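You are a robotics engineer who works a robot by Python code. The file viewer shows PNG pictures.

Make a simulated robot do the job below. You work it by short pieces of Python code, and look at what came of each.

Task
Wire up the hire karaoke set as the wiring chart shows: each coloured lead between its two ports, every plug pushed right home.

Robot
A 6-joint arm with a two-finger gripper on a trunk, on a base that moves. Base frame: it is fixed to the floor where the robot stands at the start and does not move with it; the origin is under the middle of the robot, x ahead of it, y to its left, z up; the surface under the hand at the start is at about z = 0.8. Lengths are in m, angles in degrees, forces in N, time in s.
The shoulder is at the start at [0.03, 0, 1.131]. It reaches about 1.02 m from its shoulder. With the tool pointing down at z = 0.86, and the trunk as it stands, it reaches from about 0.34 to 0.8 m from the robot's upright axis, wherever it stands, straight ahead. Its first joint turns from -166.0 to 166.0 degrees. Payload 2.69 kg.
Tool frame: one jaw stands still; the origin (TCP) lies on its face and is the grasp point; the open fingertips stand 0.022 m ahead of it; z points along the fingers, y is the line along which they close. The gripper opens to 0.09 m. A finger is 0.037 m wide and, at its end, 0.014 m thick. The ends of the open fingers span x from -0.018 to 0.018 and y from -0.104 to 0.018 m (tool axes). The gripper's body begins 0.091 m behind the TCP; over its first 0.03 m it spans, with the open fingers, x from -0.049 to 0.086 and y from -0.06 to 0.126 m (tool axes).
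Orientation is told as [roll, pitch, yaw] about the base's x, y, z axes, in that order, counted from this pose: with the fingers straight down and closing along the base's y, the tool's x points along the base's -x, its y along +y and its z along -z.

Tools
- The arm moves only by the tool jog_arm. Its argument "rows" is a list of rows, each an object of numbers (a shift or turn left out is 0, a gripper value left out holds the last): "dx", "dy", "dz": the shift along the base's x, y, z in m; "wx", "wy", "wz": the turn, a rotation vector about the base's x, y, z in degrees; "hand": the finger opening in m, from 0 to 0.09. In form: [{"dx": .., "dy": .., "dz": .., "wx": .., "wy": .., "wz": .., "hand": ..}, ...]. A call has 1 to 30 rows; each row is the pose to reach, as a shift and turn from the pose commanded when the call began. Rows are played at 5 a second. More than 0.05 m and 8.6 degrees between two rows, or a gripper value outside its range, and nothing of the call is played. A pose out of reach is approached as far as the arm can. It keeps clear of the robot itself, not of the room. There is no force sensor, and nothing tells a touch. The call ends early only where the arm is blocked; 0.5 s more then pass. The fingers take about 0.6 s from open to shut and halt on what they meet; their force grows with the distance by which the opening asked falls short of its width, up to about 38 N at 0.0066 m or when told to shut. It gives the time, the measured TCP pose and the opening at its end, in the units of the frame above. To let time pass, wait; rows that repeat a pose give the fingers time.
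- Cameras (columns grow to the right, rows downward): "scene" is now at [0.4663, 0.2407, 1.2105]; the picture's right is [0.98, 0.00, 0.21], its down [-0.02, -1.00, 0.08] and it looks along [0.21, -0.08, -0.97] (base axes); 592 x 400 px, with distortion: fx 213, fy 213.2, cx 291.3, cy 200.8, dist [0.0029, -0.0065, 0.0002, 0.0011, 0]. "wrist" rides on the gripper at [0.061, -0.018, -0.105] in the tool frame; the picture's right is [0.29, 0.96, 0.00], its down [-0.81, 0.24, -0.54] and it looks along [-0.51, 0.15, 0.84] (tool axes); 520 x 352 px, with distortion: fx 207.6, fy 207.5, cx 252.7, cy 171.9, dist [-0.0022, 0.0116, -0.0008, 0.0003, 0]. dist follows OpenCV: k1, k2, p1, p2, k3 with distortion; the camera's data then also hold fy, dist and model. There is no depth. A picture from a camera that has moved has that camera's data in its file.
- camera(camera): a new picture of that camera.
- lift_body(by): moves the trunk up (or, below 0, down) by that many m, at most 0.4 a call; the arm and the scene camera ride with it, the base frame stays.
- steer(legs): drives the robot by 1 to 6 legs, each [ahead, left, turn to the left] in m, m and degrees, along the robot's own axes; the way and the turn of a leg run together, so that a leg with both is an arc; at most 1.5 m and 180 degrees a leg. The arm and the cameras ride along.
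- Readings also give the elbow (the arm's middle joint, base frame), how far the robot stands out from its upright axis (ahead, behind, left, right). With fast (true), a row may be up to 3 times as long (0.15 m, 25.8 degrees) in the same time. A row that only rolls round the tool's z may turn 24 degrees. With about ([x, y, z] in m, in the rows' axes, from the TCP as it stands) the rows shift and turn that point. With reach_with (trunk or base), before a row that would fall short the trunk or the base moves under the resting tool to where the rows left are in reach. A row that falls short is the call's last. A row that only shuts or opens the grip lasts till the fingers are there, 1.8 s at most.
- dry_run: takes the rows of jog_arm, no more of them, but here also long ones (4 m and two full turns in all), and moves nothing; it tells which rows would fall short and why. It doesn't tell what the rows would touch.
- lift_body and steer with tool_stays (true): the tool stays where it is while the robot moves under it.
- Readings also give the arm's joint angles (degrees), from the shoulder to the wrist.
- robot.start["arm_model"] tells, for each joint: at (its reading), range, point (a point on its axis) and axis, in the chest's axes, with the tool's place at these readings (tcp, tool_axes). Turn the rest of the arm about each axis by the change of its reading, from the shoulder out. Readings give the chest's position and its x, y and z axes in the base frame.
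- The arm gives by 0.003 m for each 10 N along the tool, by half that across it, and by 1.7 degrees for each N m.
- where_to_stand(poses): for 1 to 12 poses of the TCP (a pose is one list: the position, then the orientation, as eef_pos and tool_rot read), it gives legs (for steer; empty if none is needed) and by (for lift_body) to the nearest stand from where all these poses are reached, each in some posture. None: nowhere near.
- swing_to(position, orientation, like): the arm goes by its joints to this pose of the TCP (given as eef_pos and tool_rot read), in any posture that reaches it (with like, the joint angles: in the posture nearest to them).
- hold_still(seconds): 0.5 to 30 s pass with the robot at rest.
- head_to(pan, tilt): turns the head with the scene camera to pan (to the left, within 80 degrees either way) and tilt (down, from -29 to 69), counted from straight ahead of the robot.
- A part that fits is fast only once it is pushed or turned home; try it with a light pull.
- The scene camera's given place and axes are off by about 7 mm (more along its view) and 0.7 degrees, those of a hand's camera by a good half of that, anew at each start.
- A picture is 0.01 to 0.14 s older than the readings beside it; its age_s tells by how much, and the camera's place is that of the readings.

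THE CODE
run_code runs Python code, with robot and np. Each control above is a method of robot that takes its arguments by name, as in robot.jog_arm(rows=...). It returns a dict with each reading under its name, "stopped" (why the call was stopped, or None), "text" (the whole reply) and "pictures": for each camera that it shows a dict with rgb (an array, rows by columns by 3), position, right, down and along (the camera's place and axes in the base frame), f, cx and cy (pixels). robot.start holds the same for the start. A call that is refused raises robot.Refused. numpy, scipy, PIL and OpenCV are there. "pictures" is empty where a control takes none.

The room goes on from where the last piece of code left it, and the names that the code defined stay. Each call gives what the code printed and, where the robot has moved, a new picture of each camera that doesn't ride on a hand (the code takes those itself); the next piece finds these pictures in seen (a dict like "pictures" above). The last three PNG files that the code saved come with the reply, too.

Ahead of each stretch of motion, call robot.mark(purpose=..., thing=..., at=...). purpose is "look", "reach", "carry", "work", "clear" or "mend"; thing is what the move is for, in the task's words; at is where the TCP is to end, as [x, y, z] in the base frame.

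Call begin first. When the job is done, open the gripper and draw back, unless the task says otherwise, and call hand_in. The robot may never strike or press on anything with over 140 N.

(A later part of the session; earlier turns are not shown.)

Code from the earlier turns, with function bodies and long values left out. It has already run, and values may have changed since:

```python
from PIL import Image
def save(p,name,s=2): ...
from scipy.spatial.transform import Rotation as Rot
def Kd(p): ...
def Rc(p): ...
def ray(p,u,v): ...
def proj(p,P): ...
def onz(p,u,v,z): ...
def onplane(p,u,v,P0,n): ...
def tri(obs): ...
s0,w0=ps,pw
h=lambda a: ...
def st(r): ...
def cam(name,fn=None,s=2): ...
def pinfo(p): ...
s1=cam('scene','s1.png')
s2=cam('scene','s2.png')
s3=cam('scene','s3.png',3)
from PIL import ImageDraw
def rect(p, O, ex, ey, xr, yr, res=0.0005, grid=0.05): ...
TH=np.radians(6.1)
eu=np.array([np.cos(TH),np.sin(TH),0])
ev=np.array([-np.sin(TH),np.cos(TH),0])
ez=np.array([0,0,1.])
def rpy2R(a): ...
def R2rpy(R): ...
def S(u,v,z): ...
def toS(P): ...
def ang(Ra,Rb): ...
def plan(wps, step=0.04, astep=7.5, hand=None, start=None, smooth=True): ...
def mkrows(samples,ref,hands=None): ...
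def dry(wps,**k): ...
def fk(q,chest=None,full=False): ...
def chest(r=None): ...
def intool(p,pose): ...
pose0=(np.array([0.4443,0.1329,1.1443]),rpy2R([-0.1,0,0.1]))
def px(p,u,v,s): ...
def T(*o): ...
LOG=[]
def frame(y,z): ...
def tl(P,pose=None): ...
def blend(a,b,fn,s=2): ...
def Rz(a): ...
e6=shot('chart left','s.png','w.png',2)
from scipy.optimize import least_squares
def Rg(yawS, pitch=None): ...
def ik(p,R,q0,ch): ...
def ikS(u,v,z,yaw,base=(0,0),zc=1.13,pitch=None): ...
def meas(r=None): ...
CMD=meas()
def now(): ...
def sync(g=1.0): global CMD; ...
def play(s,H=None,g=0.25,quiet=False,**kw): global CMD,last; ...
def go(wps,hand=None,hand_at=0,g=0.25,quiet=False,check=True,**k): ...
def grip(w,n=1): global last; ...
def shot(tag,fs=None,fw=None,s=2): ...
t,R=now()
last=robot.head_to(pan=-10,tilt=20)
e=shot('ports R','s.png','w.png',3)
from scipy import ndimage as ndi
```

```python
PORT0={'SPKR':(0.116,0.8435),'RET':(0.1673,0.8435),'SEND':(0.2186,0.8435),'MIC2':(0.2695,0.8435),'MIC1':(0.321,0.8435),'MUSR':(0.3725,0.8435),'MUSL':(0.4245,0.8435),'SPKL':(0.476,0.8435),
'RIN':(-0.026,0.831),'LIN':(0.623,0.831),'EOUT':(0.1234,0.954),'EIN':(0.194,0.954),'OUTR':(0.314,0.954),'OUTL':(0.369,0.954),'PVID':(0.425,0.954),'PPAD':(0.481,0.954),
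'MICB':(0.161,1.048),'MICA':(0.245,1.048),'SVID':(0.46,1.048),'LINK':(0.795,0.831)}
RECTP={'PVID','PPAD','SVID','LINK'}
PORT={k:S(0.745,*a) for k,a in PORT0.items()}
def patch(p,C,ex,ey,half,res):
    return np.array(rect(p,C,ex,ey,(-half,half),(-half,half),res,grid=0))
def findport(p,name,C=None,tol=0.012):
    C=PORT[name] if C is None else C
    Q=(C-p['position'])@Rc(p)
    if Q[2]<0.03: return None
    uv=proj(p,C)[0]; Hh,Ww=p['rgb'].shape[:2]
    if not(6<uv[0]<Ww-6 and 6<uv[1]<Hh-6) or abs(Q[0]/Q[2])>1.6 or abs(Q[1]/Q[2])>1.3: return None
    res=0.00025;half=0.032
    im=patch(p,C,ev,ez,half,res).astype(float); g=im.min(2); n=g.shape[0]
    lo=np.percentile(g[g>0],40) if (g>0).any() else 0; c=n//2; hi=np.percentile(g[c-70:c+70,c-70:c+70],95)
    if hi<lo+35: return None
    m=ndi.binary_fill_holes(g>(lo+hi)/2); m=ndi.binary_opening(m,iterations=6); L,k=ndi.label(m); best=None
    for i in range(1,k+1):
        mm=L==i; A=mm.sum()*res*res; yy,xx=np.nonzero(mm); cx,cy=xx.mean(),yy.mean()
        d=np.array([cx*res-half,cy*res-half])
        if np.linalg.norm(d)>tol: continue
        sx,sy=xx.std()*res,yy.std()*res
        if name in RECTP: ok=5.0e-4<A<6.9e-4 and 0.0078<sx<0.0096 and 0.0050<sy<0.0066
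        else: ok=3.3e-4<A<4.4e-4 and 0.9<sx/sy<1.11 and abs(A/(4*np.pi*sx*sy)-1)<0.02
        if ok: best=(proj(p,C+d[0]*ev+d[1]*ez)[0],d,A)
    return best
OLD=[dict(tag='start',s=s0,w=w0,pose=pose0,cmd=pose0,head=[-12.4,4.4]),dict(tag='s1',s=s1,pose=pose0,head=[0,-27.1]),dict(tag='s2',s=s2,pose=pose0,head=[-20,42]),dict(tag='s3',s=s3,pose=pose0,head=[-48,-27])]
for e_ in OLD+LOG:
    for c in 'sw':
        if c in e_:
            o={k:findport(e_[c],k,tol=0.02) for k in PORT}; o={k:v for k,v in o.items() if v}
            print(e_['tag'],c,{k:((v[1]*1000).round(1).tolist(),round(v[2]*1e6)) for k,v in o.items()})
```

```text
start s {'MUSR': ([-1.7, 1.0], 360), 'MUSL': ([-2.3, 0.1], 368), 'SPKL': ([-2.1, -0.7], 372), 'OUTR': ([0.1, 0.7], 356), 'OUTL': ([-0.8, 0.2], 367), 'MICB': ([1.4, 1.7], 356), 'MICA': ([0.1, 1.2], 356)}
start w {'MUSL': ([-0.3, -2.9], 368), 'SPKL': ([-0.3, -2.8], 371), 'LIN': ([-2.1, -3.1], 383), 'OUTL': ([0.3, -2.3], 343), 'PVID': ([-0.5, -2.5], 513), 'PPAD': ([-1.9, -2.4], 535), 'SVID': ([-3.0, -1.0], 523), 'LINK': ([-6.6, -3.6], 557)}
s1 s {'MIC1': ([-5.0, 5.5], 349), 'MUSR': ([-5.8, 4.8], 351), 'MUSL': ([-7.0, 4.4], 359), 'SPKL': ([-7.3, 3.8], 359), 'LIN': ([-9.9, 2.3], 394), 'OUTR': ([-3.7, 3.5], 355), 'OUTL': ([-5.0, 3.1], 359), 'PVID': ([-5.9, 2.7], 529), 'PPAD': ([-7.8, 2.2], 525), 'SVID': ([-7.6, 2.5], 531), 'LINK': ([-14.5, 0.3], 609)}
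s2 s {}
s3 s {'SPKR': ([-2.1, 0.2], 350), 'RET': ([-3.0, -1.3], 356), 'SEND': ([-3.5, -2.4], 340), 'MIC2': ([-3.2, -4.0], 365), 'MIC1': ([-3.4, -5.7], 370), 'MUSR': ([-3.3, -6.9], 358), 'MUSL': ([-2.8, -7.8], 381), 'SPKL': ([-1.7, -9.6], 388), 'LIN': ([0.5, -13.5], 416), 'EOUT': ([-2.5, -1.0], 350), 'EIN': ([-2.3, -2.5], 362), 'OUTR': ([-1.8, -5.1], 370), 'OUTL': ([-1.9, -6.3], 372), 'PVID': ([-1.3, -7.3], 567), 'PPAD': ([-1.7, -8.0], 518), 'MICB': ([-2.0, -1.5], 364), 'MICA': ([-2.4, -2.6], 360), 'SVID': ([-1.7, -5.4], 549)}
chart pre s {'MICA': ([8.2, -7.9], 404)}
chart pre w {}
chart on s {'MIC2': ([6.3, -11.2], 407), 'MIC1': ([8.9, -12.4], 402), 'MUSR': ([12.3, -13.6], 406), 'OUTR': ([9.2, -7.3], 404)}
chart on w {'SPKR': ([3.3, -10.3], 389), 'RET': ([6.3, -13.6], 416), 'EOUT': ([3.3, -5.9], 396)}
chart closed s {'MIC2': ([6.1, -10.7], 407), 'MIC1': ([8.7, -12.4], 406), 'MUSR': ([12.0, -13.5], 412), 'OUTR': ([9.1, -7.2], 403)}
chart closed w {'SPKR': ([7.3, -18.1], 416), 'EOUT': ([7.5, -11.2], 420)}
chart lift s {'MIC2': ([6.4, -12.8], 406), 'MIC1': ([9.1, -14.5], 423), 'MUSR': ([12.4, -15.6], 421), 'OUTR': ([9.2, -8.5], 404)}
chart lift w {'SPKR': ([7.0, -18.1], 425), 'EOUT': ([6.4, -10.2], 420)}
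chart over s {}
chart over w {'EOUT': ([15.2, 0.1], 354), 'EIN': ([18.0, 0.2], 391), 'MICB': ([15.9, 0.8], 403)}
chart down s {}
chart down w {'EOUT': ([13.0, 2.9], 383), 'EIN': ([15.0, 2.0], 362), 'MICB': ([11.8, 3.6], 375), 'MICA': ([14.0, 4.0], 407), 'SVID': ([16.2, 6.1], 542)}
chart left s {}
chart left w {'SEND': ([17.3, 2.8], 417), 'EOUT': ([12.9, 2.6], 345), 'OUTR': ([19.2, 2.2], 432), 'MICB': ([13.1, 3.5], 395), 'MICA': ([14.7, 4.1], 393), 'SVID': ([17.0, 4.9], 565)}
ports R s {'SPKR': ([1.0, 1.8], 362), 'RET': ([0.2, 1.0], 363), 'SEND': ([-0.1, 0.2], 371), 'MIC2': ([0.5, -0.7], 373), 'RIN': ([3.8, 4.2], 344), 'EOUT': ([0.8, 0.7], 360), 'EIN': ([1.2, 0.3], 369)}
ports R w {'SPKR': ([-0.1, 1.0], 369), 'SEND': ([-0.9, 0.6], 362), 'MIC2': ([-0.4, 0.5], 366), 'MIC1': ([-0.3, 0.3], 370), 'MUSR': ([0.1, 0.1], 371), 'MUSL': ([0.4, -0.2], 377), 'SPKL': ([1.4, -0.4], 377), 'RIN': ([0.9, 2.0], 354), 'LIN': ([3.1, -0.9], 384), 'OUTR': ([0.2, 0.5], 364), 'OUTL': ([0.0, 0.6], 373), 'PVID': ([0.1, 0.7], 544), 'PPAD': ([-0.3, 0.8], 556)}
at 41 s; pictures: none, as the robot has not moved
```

```python
def rv(w): return Rot.from_rotvec(w).as_matrix()
OBS=[]
for e_ in OLD+LOG:
    for c in 'sw':
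        if c in e_:
            o={k:findport(e_[c],k,tol=0.024) for k in PORT}; o={k:v[0] for k,v in o.items() if v}
            if o: OBS.append((e_,c,o))
names=list(PORT)
def projraw(p,pos,R,P):
    Q=(np.atleast_2d(P)-pos)@R; K,d=Kd(p); x=Q[:,0]/Q[:,2];y=Q[:,1]/Q[:,2];r2=x*x+y*y; g=1+d[0]*r2+d[1]*r2*r2
    return np.stack([K[0,0]*(x*g+2*d[2]*x*y+d[3]*(r2+2*x*x))+K[0,2],K[1,1]*(y*g+d[2]*(r2+2*y*y)+2*d[3]*x*y)+K[1,2]],1)
def corr(p,c,cal,Rt):
    R=Rc(p); pos=np.array(p['position'],float)
    if c=='w': return pos+R@cal[0:3], R@rv(cal[3:6])
    return pos+R@cal[6:9]+cal[12:15]+Rt@cal[18:21], rv(cal[15:18])@rv(Rt@cal[21:24])@R@rv(cal[9:12])
def ba(OBS,use,verbose=True):
    sig=np.r_[[.004]*3,[.007]*3,np.repeat([.007,.012,.007,.012,.007,.012],3)*np.repeat(np.where(use,1,1e-3),6)]
    nO=len(OBS); nP=len(names)
    def unpack(x):
        cal=x[:24]*sig; g=x[24:26]; P=x[26:26+3*nP].reshape(-1,3); N=x[26+3*nP:].reshape(-1,6)
        th=TH+g[0]*0.01; a=np.array([np.cos(th),np.sin(th),0]); b=np.array([-np.sin(th),np.cos(th),0])
        PP={k:(0.745+g[1]*0.01+P[i,0]*0.0005)*a+(PORT0[k][0]+P[i,1]*0.01)*b+(PORT0[k][1]+P[i,2]*0.01)*ez for i,k in enumerate(names)}
        return cal,th,PP,N
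    def f(x,rep=False):
        cal,th,PP,N=unpack(x); r=[x[:24],x[24:26]*0.3,(x[26:26+3*nP].reshape(-1,3)*[1,.3,.3]).ravel(),x[26+3*nP:]]
        for grp in (['SPKR','RET','SEND','MIC2','MIC1','MUSR','MUSL','SPKL'],['EOUT','EIN','OUTR','OUTL','PVID','PPAD'],['MICA','MICB','SVID'],['RIN','LIN']):
            zz=np.array([PP[k][2] for k in grp]); r.append((zz-zz.mean())/0.0002)
        for i,(e_,c,o) in enumerate(OBS):
            pos,R=corr(e_[c],c,cal,e_['pose'][1]); pos=pos+N[i,:3]*0.0007; R=rv(N[i,3:]*0.0012)@R
            d=projraw(e_[c],pos,R,np.array([PP[k] for k in o]))-np.array(list(o.values())); r.append(d.ravel()/0.2)
            if rep: print('  ',e_['tag'],c,len(o),'rms %.2f'%np.sqrt((d**2).mean()),N[i].round(1))
        return np.concatenate(r)
    s=least_squares(f,np.zeros(26+3*nP+6*nO),loss='soft_l1',f_scale=2); cal,th,PP,N=unpack(s.x)
    sd=np.sqrt(np.diag(np.linalg.inv(s.jac.T@s.jac)))
    print('use',use,'cost %.1f'%s.cost,'th %.2f'%np.degrees(th),'u %.4f'%(0.745+s.x[25]*0.01))
    for i,nm in enumerate(['wrist','scene cam','scene world','scene tool']):
        if i==0 or use[i-1]: print(' ',nm,(cal[6*i:6*i+3]*1000).round(1),np.degrees(cal[6*i+3:6*i+6]).round(2),'sd',(sd[6*i:6*i+3]*sig[6*i:6*i+3]*1000).round(1))
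    if verbose: f(s.x,True)
    return cal,th,PP
for use in ([1,0,0],[0,1,0],[0,0,1]): ba(OBS,np.array(use),False)
cal,th,PP=ba(OBS,np.array([1,1,1]))
```

```text
use [1 0 0] cost 20.1 th 6.52 u 0.7442
  wrist [-0.8 -1.5  1.2] [-0.28 -0.45 -0.15] sd [0.7 0.9 0.6]
  scene cam [0.3 2.3 3. ] [-0.26 -0.04  0.24] sd [0.6 0.6 0.8]
use [0 1 0] cost 48.4 th 6.25 u 0.7437
  wrist [ 1.  -0.6 -0.2] [-0.22 -0.56 -0.04] sd [1.1 1.8 1.2]
  scene world [ 1.4  1.6 -0.3] [-0.12  0.06 -0.65] sd [0.8 1.3 2. ]
use [0 0 1] cost 40.1 th 6.68 u 0.7439
  wrist [ 0.   0.7 -0.6] [-0.24 -0.36 -0.24] sd [0.9 1.5 1. ]
  scene tool [-1.3 -1.4 -1.2] [0.25 0.08 0.16] sd [0.7 1.  1.4]
use [1 1 1] cost 15.3 th 6.50 u 0.7439
  wrist [ 1.   0.5 -0.4] [-0.24 -0.46 -0.2 ] sd [1.1 1.9 1.3]
  scene cam [-0.5  2.4  4.3] [-0.24  0.    0.17] sd [1.4 1.  1. ]
  scene world [-1.8  2.1  2.8] [-0.04 -0.01 -0.1 ] sd [0.9 1.5 2.8]
  scene tool [-0.8 -0.2 -1.1] [-0.01  0.06  0.04] sd [1.7 1.2 2. ]
   start s 7 rms 0.03 [-0.1  0.1  0.1  0.4  0.  -0. ]
   start w 8 rms 0.05 [-0.  -0.2 -0.1  0.4  0.1  0. ]
   s1 s 11 rms 0.04 [-0.   0.3 -0.  -0.3  0.1  0. ]
   s3 s 18 rms 0.05 [ 0.1 -0.3  0.  -0.1 -0.1 -0.1]
   chart pre s 2 rms 0.02 [ 0.1 -0.1  0.1 -0.1 -0.  -0. ]
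   chart on s 4 rms 0.05 [-0.1 -0.1 -0.1 -0.3  0.1  0.1]
   chart on w 3 rms 0.04 [-1.1  0.2 -0.4  0.2  0.5  0.3]
   chart closed s 5 rms 0.06 [-0.2 -0.3 -0.1  0.1  0.2 -0.1]
   chart closed w 2 rms 0.06 [ 0.9 -0.2  0.3 -0.   0.1 -0.3]
   chart lift s 5 rms 0.06 [ 0.1  0.5  0.2  0.3 -0.2  0.1]
   chart lift w 2 rms 0.06 [ 0.2 -0.  -0.2 -0.1 -0.5 -0. ]
   chart over w 3 rms 0.07 [ 0.4 -0.   0.6  0.9 -0.4 -0.5]
   chart down w 5 rms 0.13 [-0.1  0.1 -0.  -0.5 -0.1  0.3]
   chart left w 6 rms 0.08 [-0.2 -0.1 -0.5 -0.8  0.2  0.4]
   ports R s 7 rms 0.02 [ 0.1 -0.1 -0.  -0.  -0.1  0. ]
   ports R w 13 rms 0.04 [-0.1  0.4  0.1  0.1  0.1 -0.4]
at 41 s; pictures: none, as the robot has not moved
```

```python
CAL=cal.copy(); TH=th; eu=np.array([np.cos(TH),np.sin(TH),0]); ev=np.array([-np.sin(TH),np.cos(TH),0]); PORT=PP
for k in PORT: print(k,toS(PORT[k]))
def cp(e_,c):
    p=dict(e_[c]); pos,R=corr(p,c,CAL,e_['pose'][1]); p.update(position=pos,right=R[:,0],down=R[:,1],along=R[:,2]); return p
# nominal wrist mount, averaged
A=[intool(x['w'],x['pose']) for x in LOG]; WM=(np.mean([a[0] for a in A],0),Rot.from_matrix(np.array([a[1] for a in A])).mean().as_matrix()); print(WM)
def wt():
    p=dict(w0); R=WM[1]@rv(CAL[3:6]); p.update(position=WM[0]+WM[1]@CAL[:3],right=R[:,0],down=R[:,1],along=R[:,2]); return p
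def crop(p,box,fn,s=8,gain=1.0,pts=None,grid=10):
    x0,y0,x1,y1=[int(v) for v in box]
    a=np.clip(255*(p['rgb']/255.)**(1/gain),0,255).astype(np.uint8)
    I=Image.fromarray(a).crop((x0,y0,x1,y1)).resize(((x1-x0)*s,(y1-y0)*s),Image.BICUBIC); D=ImageDraw.Draw(I)
    if grid:
        for x in range(-(-x0//grid)*grid,x1,grid): D.line([((x-x0+.5)*s,0),((x-x0+.5)*s,6)],fill='yellow'); D.text(((x-x0+.5)*s+2,6),str(x),fill='yellow')
        for y in range(-(-y0//grid)*grid,y1,grid): D.line([(0,(y-y0+.5)*s),(6,(y-y0+.5)*s)],fill='yellow'); D.text((8,(y-y0+.5)*s-5),str(y),fill='yellow')
    for q in (pts or []):
        col=q[1]; Q=[((u-x0+.5)*s,(v-y0+.5)*s) for u,v in np.atleast_2d(q[0])]
        if len(Q)>1: D.line(Q,fill=col)
        else: D.line([(Q[0][0]-5,Q[0][1]),(Q[0][0]+5,Q[0][1])],fill=col); D.line([(Q[0][0],Q[0][1]-5),(Q[0][0],Q[0][1]+5)],fill=col)
    if fn: I.save(fn)
    return I
W=wt(); W['rgb']=e['w']['rgb']
box=np.array([[.0185,0,-.022],[.0185,0,.022],[-.0185,0,.022],[-.0185,0,-.022],[.0185,0,-.022]])
crop(W,(150,95,330,260),'a.png',7,1.7,[(proj(W,box),'red'),(proj(W,box+[0,-.028,0]),'lime')])
Sx=cp(e,'s'); tp,Rp=e['pose']
crop(Sx,(120,240,300,400),'b.png',7,1.7,[(proj(Sx,tp+box@Rp.T),'red'),(proj(Sx,tp+(box+[0,.014,0])@Rp.T),'cyan'),(proj(Sx,tp+(box+[0,-.028,0])@Rp.T),'lime')])
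```

```text
SPKR [0.744  0.1093 0.8487]
RET [0.7439 0.1593 0.8487]
SEND [0.7439 0.2094 0.8487]
MIC2 [0.7439 0.2594 0.8487]
MIC1 [0.7438 0.3093 0.8487]
MUSR [0.7439 0.3595 0.8488]
MUSL [0.7439 0.4096 0.8487]
SPKL [0.7438 0.4597 0.8487]
RIN [ 0.7438 -0.0307  0.8369]
LIN [0.7438 0.5999 0.8369]
EOUT [0.7438 0.1167 0.9571]
EIN [0.7439 0.1867 0.957 ]
OUTR [0.7438 0.3042 0.957 ]
OUTL [0.7438 0.3572 0.957 ]
PVID [0.7438 0.4113 0.957 ]
PPAD [0.7438 0.4644 0.957 ]
MICB [0.7439 0.1545 1.05  ]
MICA [0.7439 0.2367 1.0501]
SVID [0.7439 0.4443 1.0501]
LINK [0.7439 0.7607 0.8367]
(array([ 0.0609, -0.0181, -0.1059]), array([[ 0.2891, -0.8082, -0.513 ],
       [ 0.9573,  0.2443,  0.1547],
       [ 0.0003, -0.5358,  0.8443]]))
at 41 s; pictures: a.png, b.png
```

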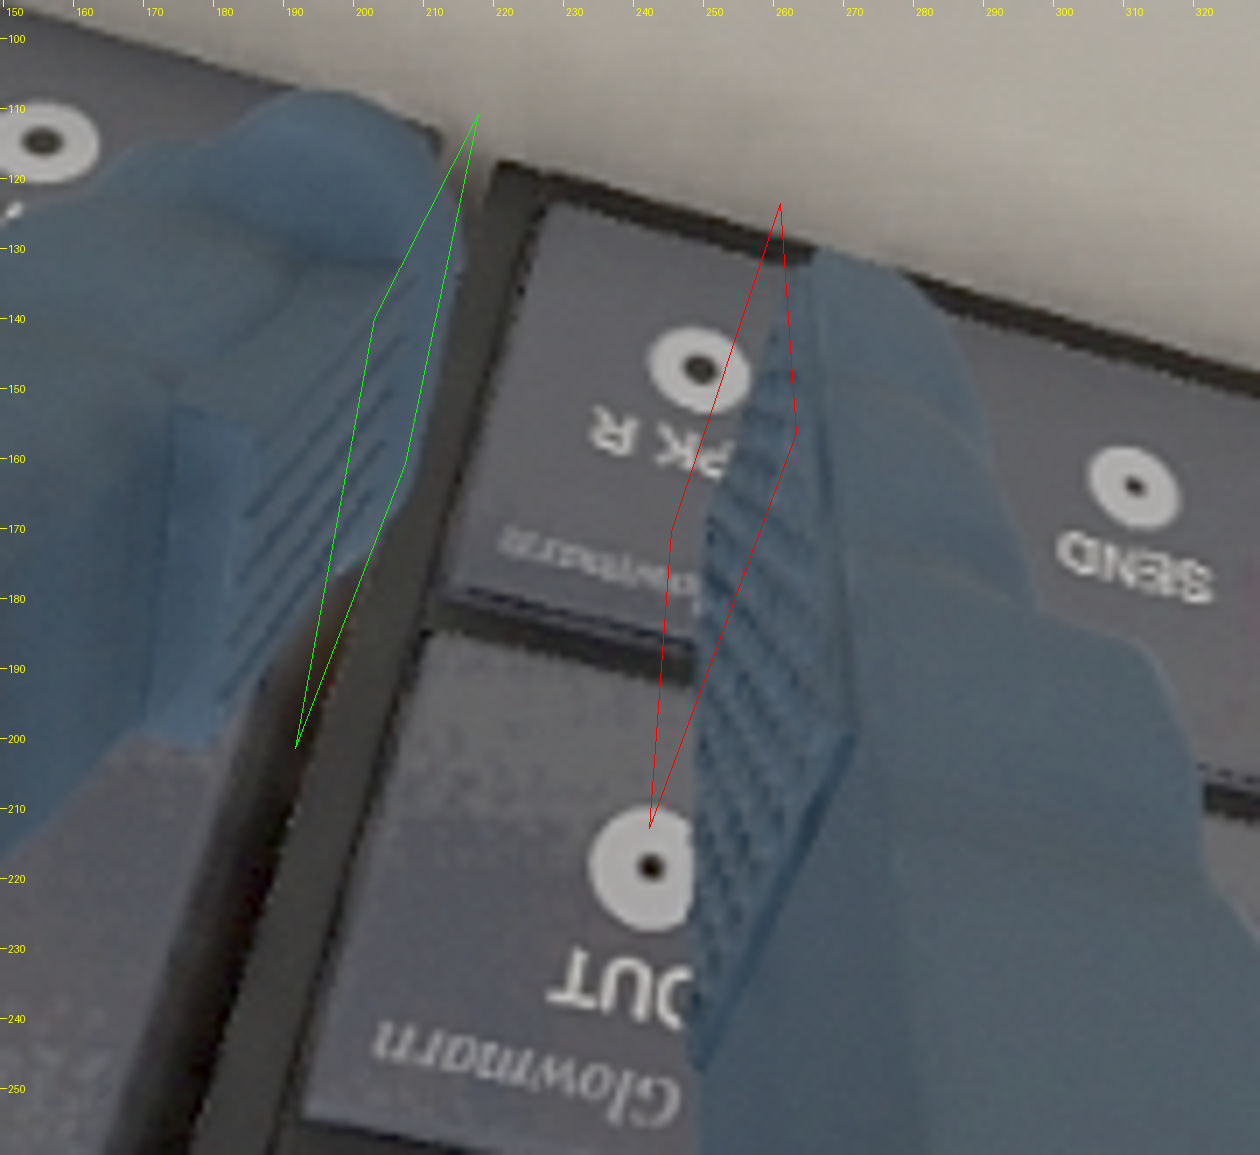

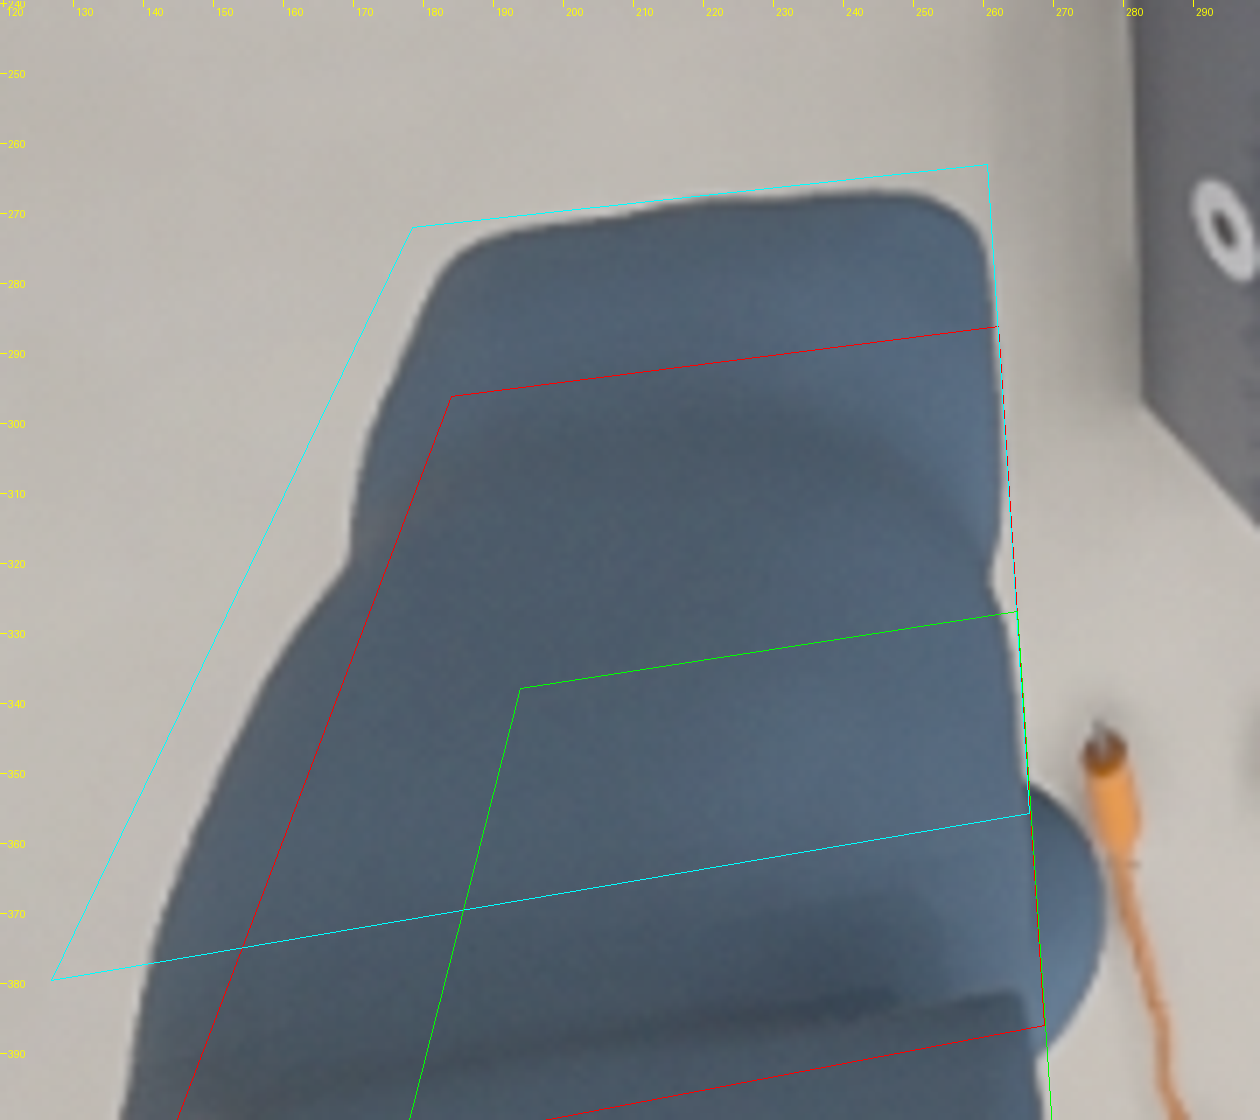

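```python
PITCH=18.
U0=0.7439
Wc=cp(e,'w');Sc=cp(e,'s')
print('spk corner',T(px(Wc,340,254,3),px(Sc,849,890,3)),'rack corner',T(px(Wc,663,353,3),px(Sc,847,627,3)))
for uv in [(340,254),(500,299),(663,353),(1000,449),(1380,555),(1500,589)]: print(toS(onplane(*px(Wc,*uv,3),U0*eu,eu)))
S1=cp(OLD[1],'s');S3=cp(OLD[3],'s');W0=cp(OLD[0],'w');S0=cp(OLD[0],'s')
print('green tips',T(px(S1,657,279,2),px(S3,455,329,3),px(W0,896,363,2)),T(px(S1,651,304,2),px(S3,421,361,3),px(W0,875,349,2)))
print('pink tips',T(px(S1,553,382,2),px(S3,77,381,3),px(W0,876,235,2),px(S0,413,20,2)))
print('table FL',T(px(S1,419,193,2),px(cp(e6,'w'),948,175,2),px(cp(LOG[0],'w'),706,802,3)))
rect(S1,[0,0,0.812],ev,eu,(0.8,0.25),(0.75,0.27),0.0004,0.02).save('a.png')
```

```text
spk corner (array([ 0.7453, -0.1038,  0.8018]), [0.0003, 0.0003]) rack corner (array([0.7483, 0.056 , 0.8025]), [0.0004, 0.0004])
[ 0.7439 -0.1028  0.8036]
[ 0.7439 -0.0279  0.8025]
[0.7439 0.0562 0.8071]
[0.7439 0.2487 0.8067]
[0.7439 0.5055 0.8057]
[0.7439 0.5924 0.8066]
green tips (array([0.615 , 0.6221, 0.8027]), [0.0007, 0.0004, 0.0011]) (array([0.5994, 0.5813, 0.8036]), [0.0004, 0.0004, 0.0008])
pink tips (array([0.4657, 0.4795, 0.8115]), [0.0012, 0.0011, 0.0011, 0.0011])
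table FL (array([0.2947, 0.8307, 0.8016]), [0.0012, 0.0028, 0.0039])
at 41 s; pictures: a.png
```

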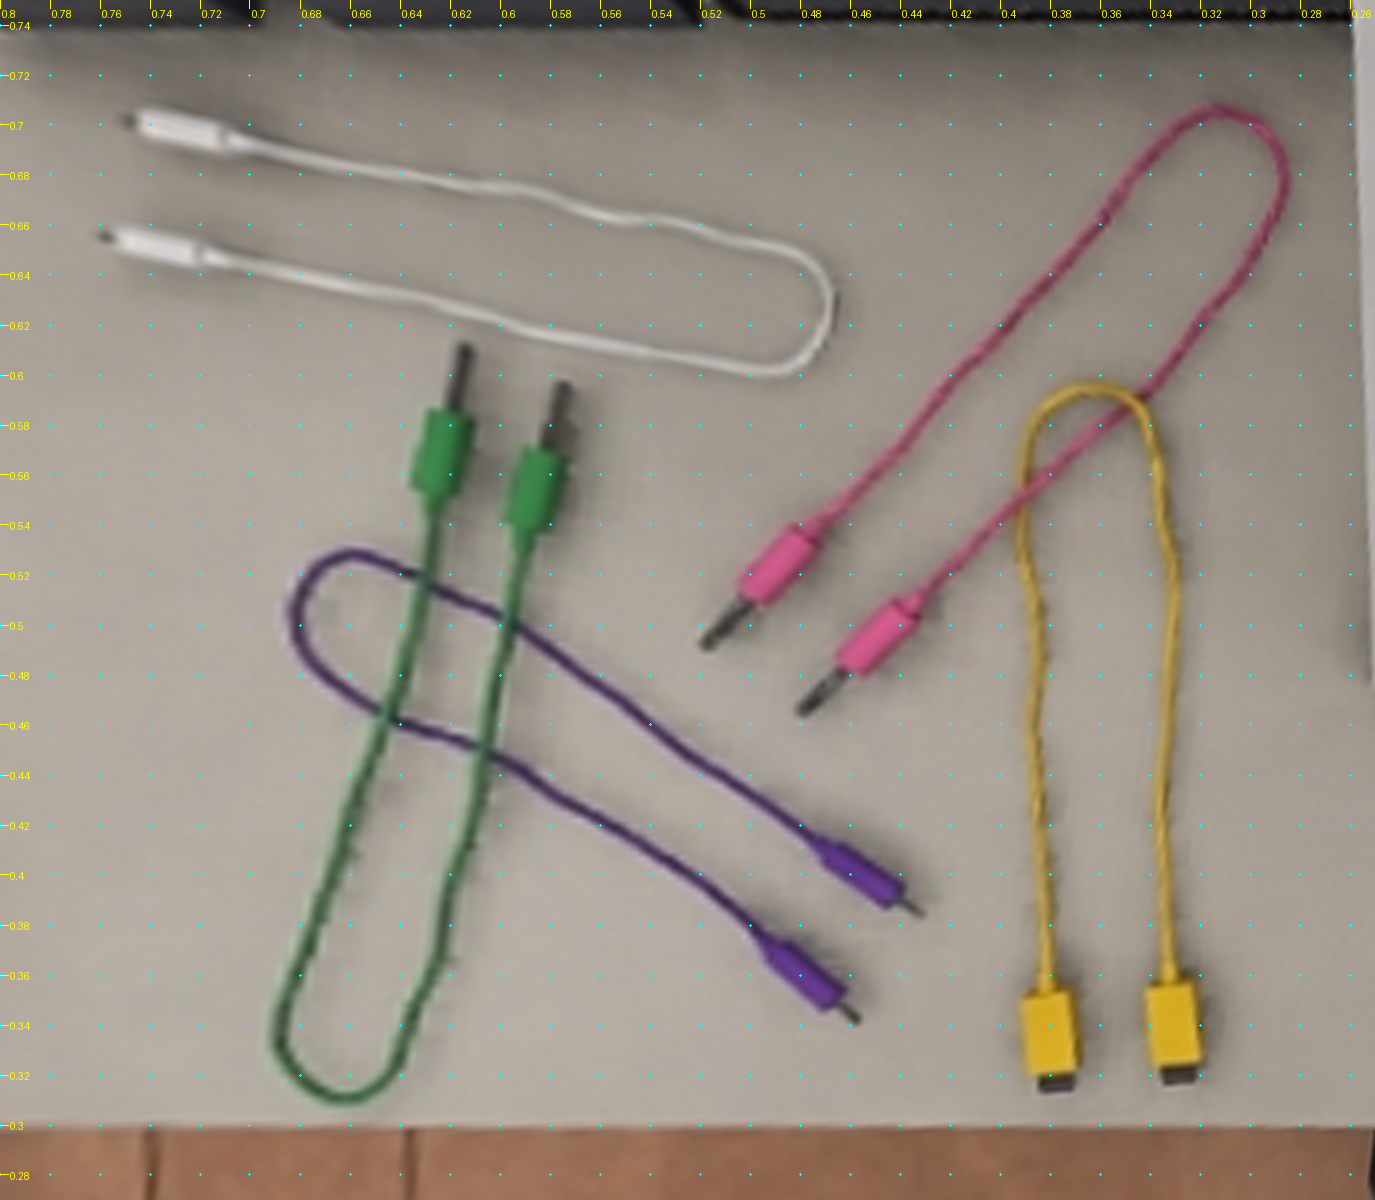

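```python
ZT=0.802
def dirS(yaw): return S(np.cos(np.radians(yaw)),np.sin(np.radians(yaw)),0)
def grasp_pose(F,yaw,halfw,ahead=0.027,gap=0.003,dz=0.0,pitch=None):
    # F: centre of the plug body's front face (base frame)
    pitch=PITCH if pitch is None else pitch
    low=0.022*np.cos(np.radians(pitch))+0.018*np.sin(np.radians(pitch))
    P=np.array(F,float)-dirS(yaw)*ahead+dirS(yaw+90)*(halfw+gap); P[2]=ZT+low+dz
    return P,Rg(yaw,pitch)
G,Rr=grasp_pose(S(0.571,0.586,0.81),-10,0.008)
robot.mark(purpose='reach',thing='green lead, first plug',at=G.tolist())
go([(S(0.56,0.40,0.95),Rg(-5)),(G+S(-0.01,0,0.055),Rr)],hand=0.027)
e=shot('green1 hover','s.png','w.png',3)
```

```text
t 45.5 uvz [0.535  0.6019 0.883 ] err mm [-1.3  0.3 -0.5] aerr 0.36 w 0.0266 q [-61.4, 62.0, 0.0, 39.0, -17.0, 72.0, 69.3] zc 0.9902
at 45 s; pictures: scene, s.png, w.png
```

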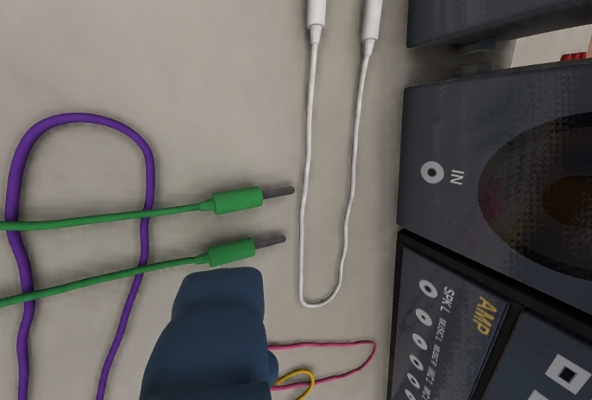

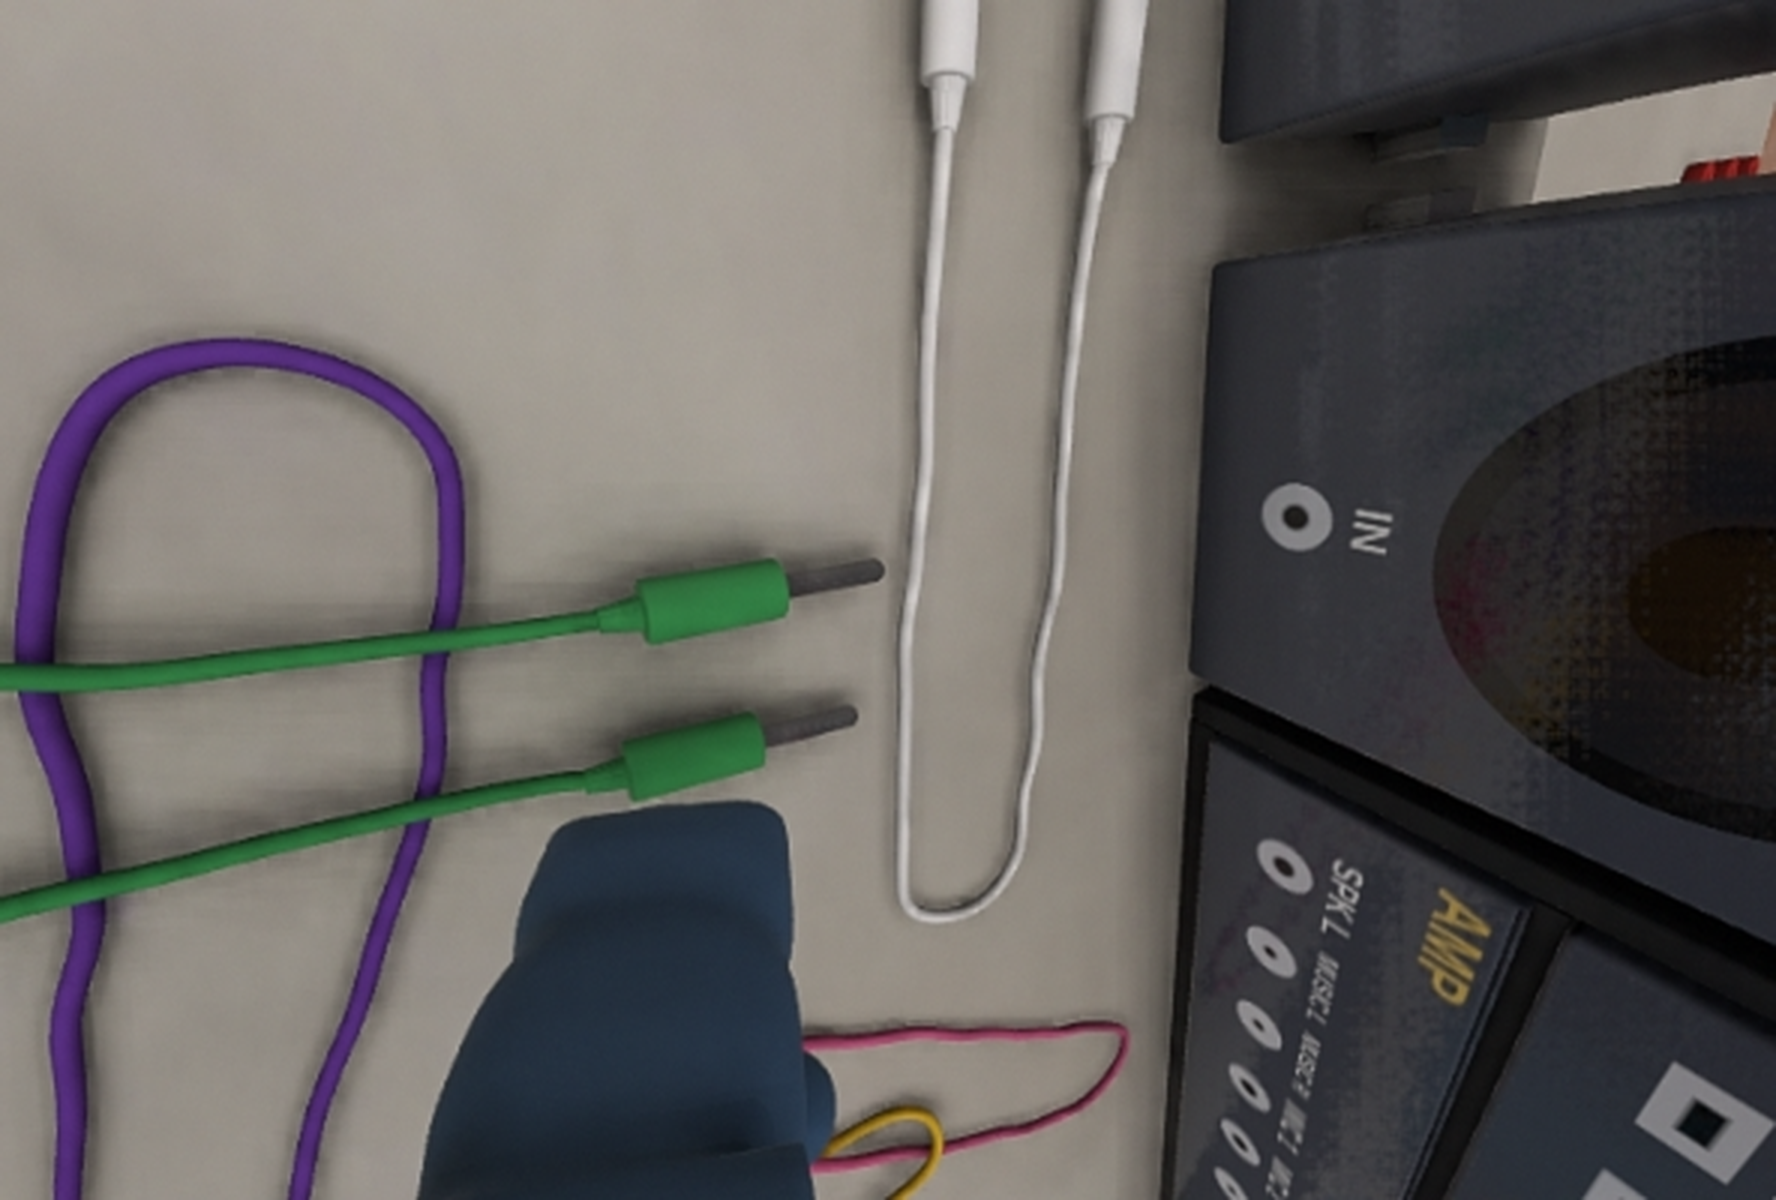

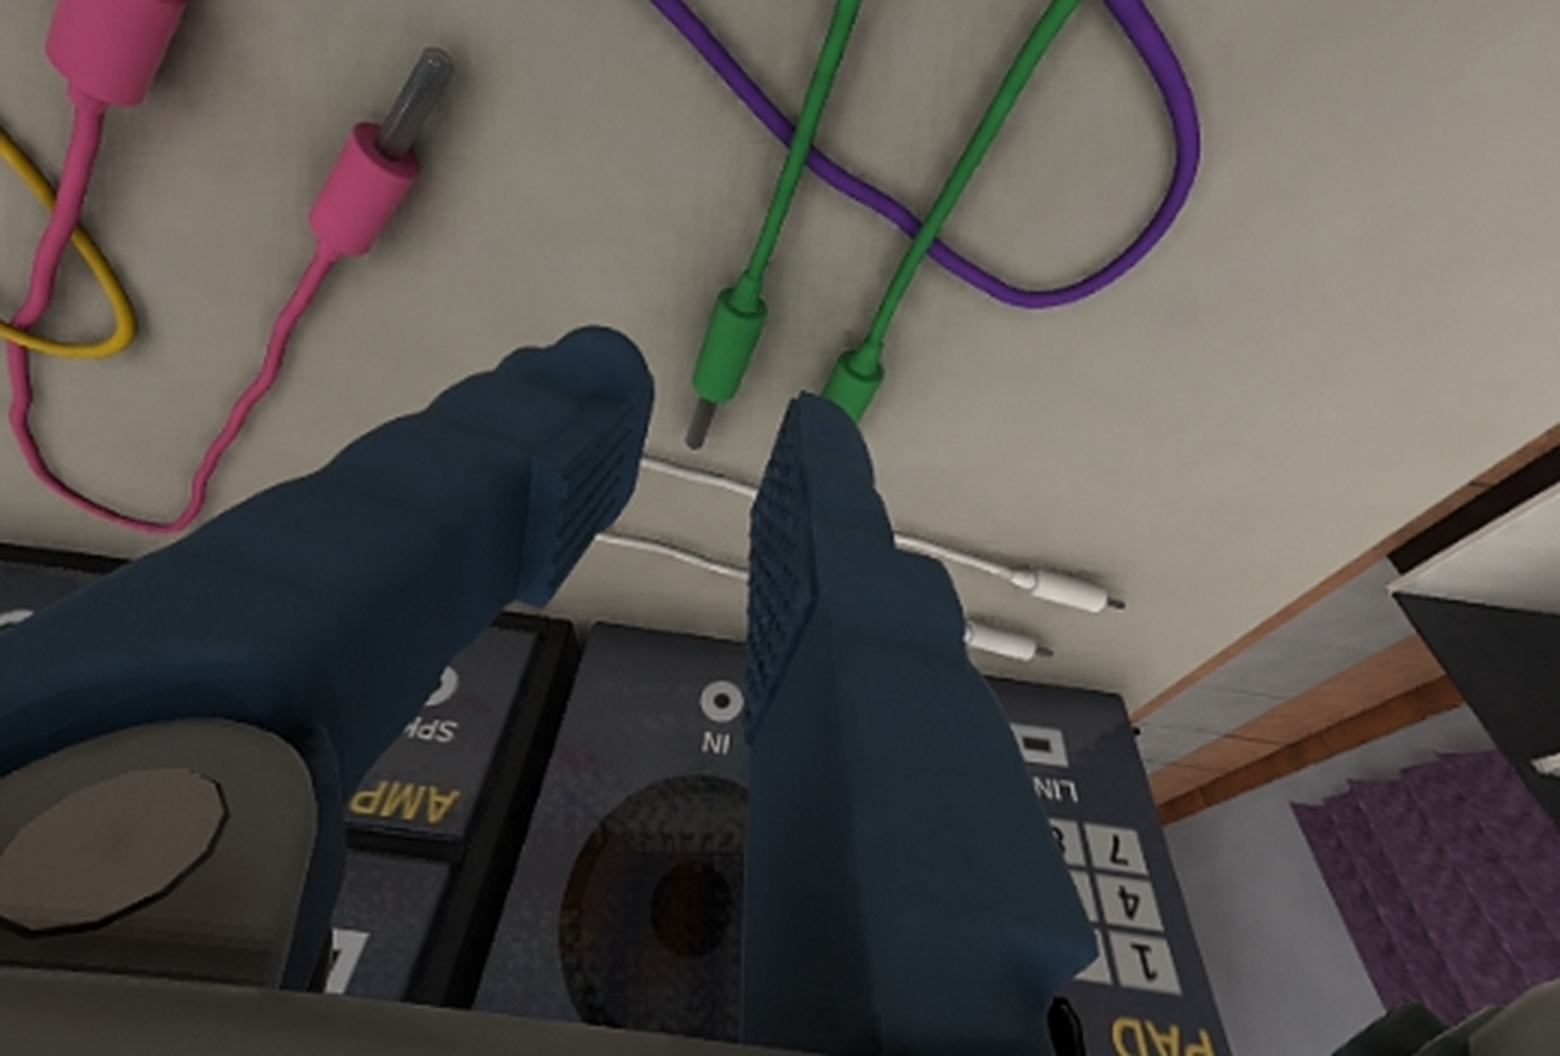

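```python
from scipy.spatial import ConvexHull
from matplotlib.path import Path as MPath
```

```text
Traceback (most recent call last):
  File "code29", line 3, in <module>
    from matplotlib.path import Path as MPath
ModuleNotFoundError: No module named 'matplotlib'
at 45 s; pictures: none, as the robot has not moved
```

```python
from scipy.spatial import ConvexHull
DIM={'jack':dict(L=0.032,r=0.0075,T=0.028,t=0.0032),'rca':dict(L=0.032,r=0.006,T=0.010,t=0.0016),
     'hdmi':dict(L=0.032,r=0.011,h=0.006,T=0.009,t=0.007,k=0.0022),'usb':dict(L=0.032,r=0.010,h=0.006,T=0.011,t=0.006,k=0.0022)}
KIND=dict(green='jack',blue='jack',pink='jack',black='jack',purple='rca',orange='rca',red='rca',white='rca',yellow='hdmi',grey='usb')
AA=np.linspace(0,2*np.pi,48,endpoint=False)
def parts(d):
    ring=lambda s,r: np.stack([np.full(48,s),r*np.cos(AA),r*np.sin(AA)],1)
    bx=lambda s0,s1,a,b: np.array([[s,i*a,j*b] for s in (s0,s1) for i in (-1,1) for j in (-1,1)])
    if 'h' in d: body=bx(-d['L'],0,d['r'],d['h']); tip=bx(0,d['T'],d['t'],d['k'])
    else:
        body=np.r_[ring(-d['L'],d['r']),ring(0,d['r'])]
        tip=np.concatenate([ring(0,d['t'])]+[ring(d['T']-d['t']+d['t']*np.sin(a),d['t']*np.cos(a)) for a in (0,.4,.8,1.2,1.5)])
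    rel=np.r_[ring(-d['L'],0.004),ring(-d['L']-0.011,0.003)]
    return [body,tip,rel]
def prj(p,P): return projraw(p,np.array(p['position']),Rc(p),P)
def plugR(yaw,pit=0,roll=0): # set-frame yaw, tip-up pitch, roll -> columns: axis,left,up
    return Rot.from_euler('ZYX',[yaw+np.degrees(TH),-pit,roll],degrees=True).as_matrix()
def silh(p,F,R,d,sp=1.0):
    pts=parts(d); uv=[prj(p,F+q@R.T) for q in pts]; Hs=[ConvexHull(u) for u in uv]; out=[]
    for k in (0,1):
        h_=Hs[k]; V=h_.vertices; a=uv[k][V]; b=np.roll(a,-1,0); ln=np.linalg.norm(b-a,axis=1); c=np.r_[0,np.cumsum(ln)]
        for x in np.arange(0,c[-1],sp):
            i=min(np.searchsorted(c,x,'right')-1,len(V)-1); t=(x-c[i])/max(ln[i],1e-9); q=a[i]+t*(b[i]-a[i]); n=np.array([(b-a)[i,1],-(b-a)[i,0]])/max(ln[i],1e-9)
            if any((Hs[j].equations@np.r_[q,1]).max()<1.0 for j in range(3) if j!=k): continue
            out.append((k,V[i],V[(i+1)%len(V)],t,q,n))
    return out,[u[h_.vertices] for u,h_ in zip(uv,Hs)]
def samp(p,Q):
    if 'rgbf' not in p: p['rgbf']=p['rgb'].astype(np.float32)
    return np.stack([ndi.map_coordinates(p['rgbf'][...,c],[Q[...,1],Q[...,0]],order=1,mode='nearest') for c in range(3)],-1)
def isfinger(c):
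    r,g,b=c[...,0],c[...,1],c[...,2]
    return (b>1.45*r)&(b<125)&(g>1.18*r)&(b<1.75*g)&(b>1.05*g)
def iscol(c,col):
    r,g,b=[c[...,i]+1. for i in range(3)]; mx=np.maximum(np.maximum(r,g),b); mn=np.minimum(np.minimum(r,g),b)
    return {'green':(g>1.4*r)&(g>1.25*b),'blue':(b>2*r)&(b>1.6*g),'pink':(r>1.45*g)&(b>1.12*g),'black':(mx<62)&(mx-mn<16),'purple':(b>1.6*g)&(r>1.25*g),
      'orange':(r>1.45*g)&(g>1.5*b),'red':(r>2.2*g)&(r>2.2*b),'white':(mn>110)&(mx-mn<0.11*mx),'yellow':(r>2*b)&(g>1.7*b)&(r<1.5*g),'grey':(b>r)&(b<1.35*r)&(mx>55),'metal':(mx-mn<0.3*mx)}[col]
def fitplug(pics,col,F,ypr,free='xyzYP',dimfree=(),rngs=(6,4,2.5,1.8,1.5),prior=(0.004,4.),verbose=True,d=None,mask=None):
    d=dict(d or DIM[KIND[col]]); F=np.array(F,float); ypr=np.array(ypr,float); F0=F.copy(); y0=ypr.copy(); d0=dict(d)
    def unpack(x):
        v=dict(zip(list(free)+['d'+k for k in dimfree],x)); 
        Fx=F0+0.001*S(v.get('x',0),v.get('y',0),v.get('z',0)); yx=y0+[v.get('Y',0),v.get('P',0),v.get('R',0)]
        return Fx,yx,{k:d0[k]+0.001*v.get('d'+k,0) for k in d0}
    x=np.zeros(len(free)+len(dimfree)); sg=np.array([prior[0]*1000 if c in 'xyz' else prior[1] for c in free]+[3.]*len(dimfree))
    for rng in rngs:
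        Fx,yx,dx=unpack(x); M=[]
        for ip,p in enumerate(pics):
            so,_=silh(p,Fx,plugR(*yx),dx); ts=np.arange(-rng,rng+.01,.25); Hh,Ww=p['rgb'].shape[:2]
            for k,i,j,t,q,n in so:
                if not(3<q[0]<Ww-3 and 3<q[1]<Hh-3): continue
                if mask and mask(ip,k,q): continue
                Q=q+ts[:,None]*n; ci=samp(p,Q-n*1.1); co=samp(p,Q+n*1.1); gm=np.linalg.norm(samp(p,Q+n*.5)-samp(p,Q-n*.5),axis=1)
                ok=iscol(ci,col if k==0 else 'metal')&~isfinger(ci)
                if k==0 and col not in('white','grey','black'): ok&=~iscol(co,col)
                if k==1: ok&=~isfinger(co)
                sc=gm*ok*np.exp(-(ts/rng)**2*.7); m=sc.argmax()
                if sc[m]<9 or m in(0,len(ts)-1): continue
                w=np.maximum(gm-0.6*gm[m],0)*(abs(ts-ts[m])<1.01); M.append((ip,k,i,j,t,q+n*(w@ts)/w.sum(),n))
        if len(M)<6: print('few edges',len(M)); break
        ipA=np.array([m[0] for m in M]); kA=np.array([m[1] for m in M]); iA=np.array([m[2] for m in M]); jA=np.array([m[3] for m in M]); tA=np.array([m[4] for m in M])[:,None]; qA=np.array([m[5] for m in M]); nA=np.array([m[6] for m in M])
        def f(x):
            Fx,yx,dx=unpack(x); pts=parts(dx); R=plugR(*yx); r=np.zeros(len(M))
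            for ip,p in enumerate(pics):
                for k in (0,1):
                    s_=(ipA==ip)&(kA==k)
                    if s_.any():
                        uv=prj(p,Fx+pts[k]@R.T); r[s_]=((uv[iA[s_]]*(1-tA[s_])+uv[jA[s_]]*tA[s_]-qA[s_])*nA[s_]).sum(1)
            return np.r_[r,x/sg*0.5]
        s=least_squares(f,x,loss='cauchy',f_scale=max(0.4,rng/5),diff_step=None); x=s.x
    Fx,yx,dx=unpack(x); r=s.fun[:len(M)]
    if verbose: print(col,'F',toS(Fx),'ypr',yx.round(1),'tip',toS(Fx+plugR(*yx)[:,0]*dx['T']),{k:round(dx[k]*1000,2) for k in dimfree},'n',[(int(((ipA==i)&(kA==0)).sum()),int(((ipA==i)&(kA==1)).sum())) for i in range(len(pics))],'med %.2f'%np.median(abs(r)))
    return dict(F=Fx,ypr=yx,d=dx,R=plugR(*yx),col=col,tip=Fx+plugR(*yx)[:,0]*dx['T'])
def show(pics,pl,fn='a.png',half=55,s=7,extra=None,gain=1.3,C=None,outline=True):
    ims=[]
    for p in pics:
        _,hs=silh(p,pl['F'],pl['R'],pl['d'],50); c=prj(p,pl['F'] if C is None else C)[0]
        pts=[(np.r_[h_,h_[:1]],cc) for h_,cc in zip(hs[:2],['red' if pl['col'] not in('red','pink','orange') else 'cyan','yellow'])] if outline else []
        for P,cc in (extra or []): pts.append((prj(p,P),cc))
        ims.append(crop(p,(int(c[0])-half,int(c[1])-half,int(c[0])+half,int(c[1])+half),None,s,gain,pts))
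    I=Image.new('RGB',(sum(i.width for i in ims),ims[0].height)); x=0
    for i in ims: I.paste(i,(x,0)); x+=i.width
    I.save(fn)
PP_=[cp(e,'s'),cp(e,'w')]
print(T(px(PP_[0],857,715,3),px(PP_[1],693,448,3)))
pl=fitplug(PP_,'green',S(0.571,0.587,0.8095),[-10,0,0],dimfree=('L','r','T','t'))
show(PP_,pl)
pl2=fitplug(PP_[1:],'pink',S(0.511,0.501,0.8095),[137,0,0],free='xyY',dimfree=('L','r','T','t'),rngs=(10,8,6,4,2.5,1.8))
show(PP_[1:],pl2,'b.png')
```

```text
(array([0.5969, 0.578 , 0.81  ]), [0.0, 0.0])
green F [0.5681 0.5841 0.81  ] ypr [-12.8  -3.    0. ] tip [0.5974 0.5774 0.8084] {'L': np.float64(30.89), 'r': np.float64(7.32), 'T': np.float64(30.14), 't': np.float64(3.06)} n [(107, 55), (82, 37)] med 0.10
pink F [0.5119 0.5018 0.8095] ypr [137.3   0.    0. ] tip [0.4901 0.5219 0.8095] {'L': np.float64(31.53), 'r': np.float64(7.18), 'T': np.float64(29.6), 't': np.float64(3.13)} n [(96, 63)] med 0.13
at 45 s; pictures: a.png, b.png
```

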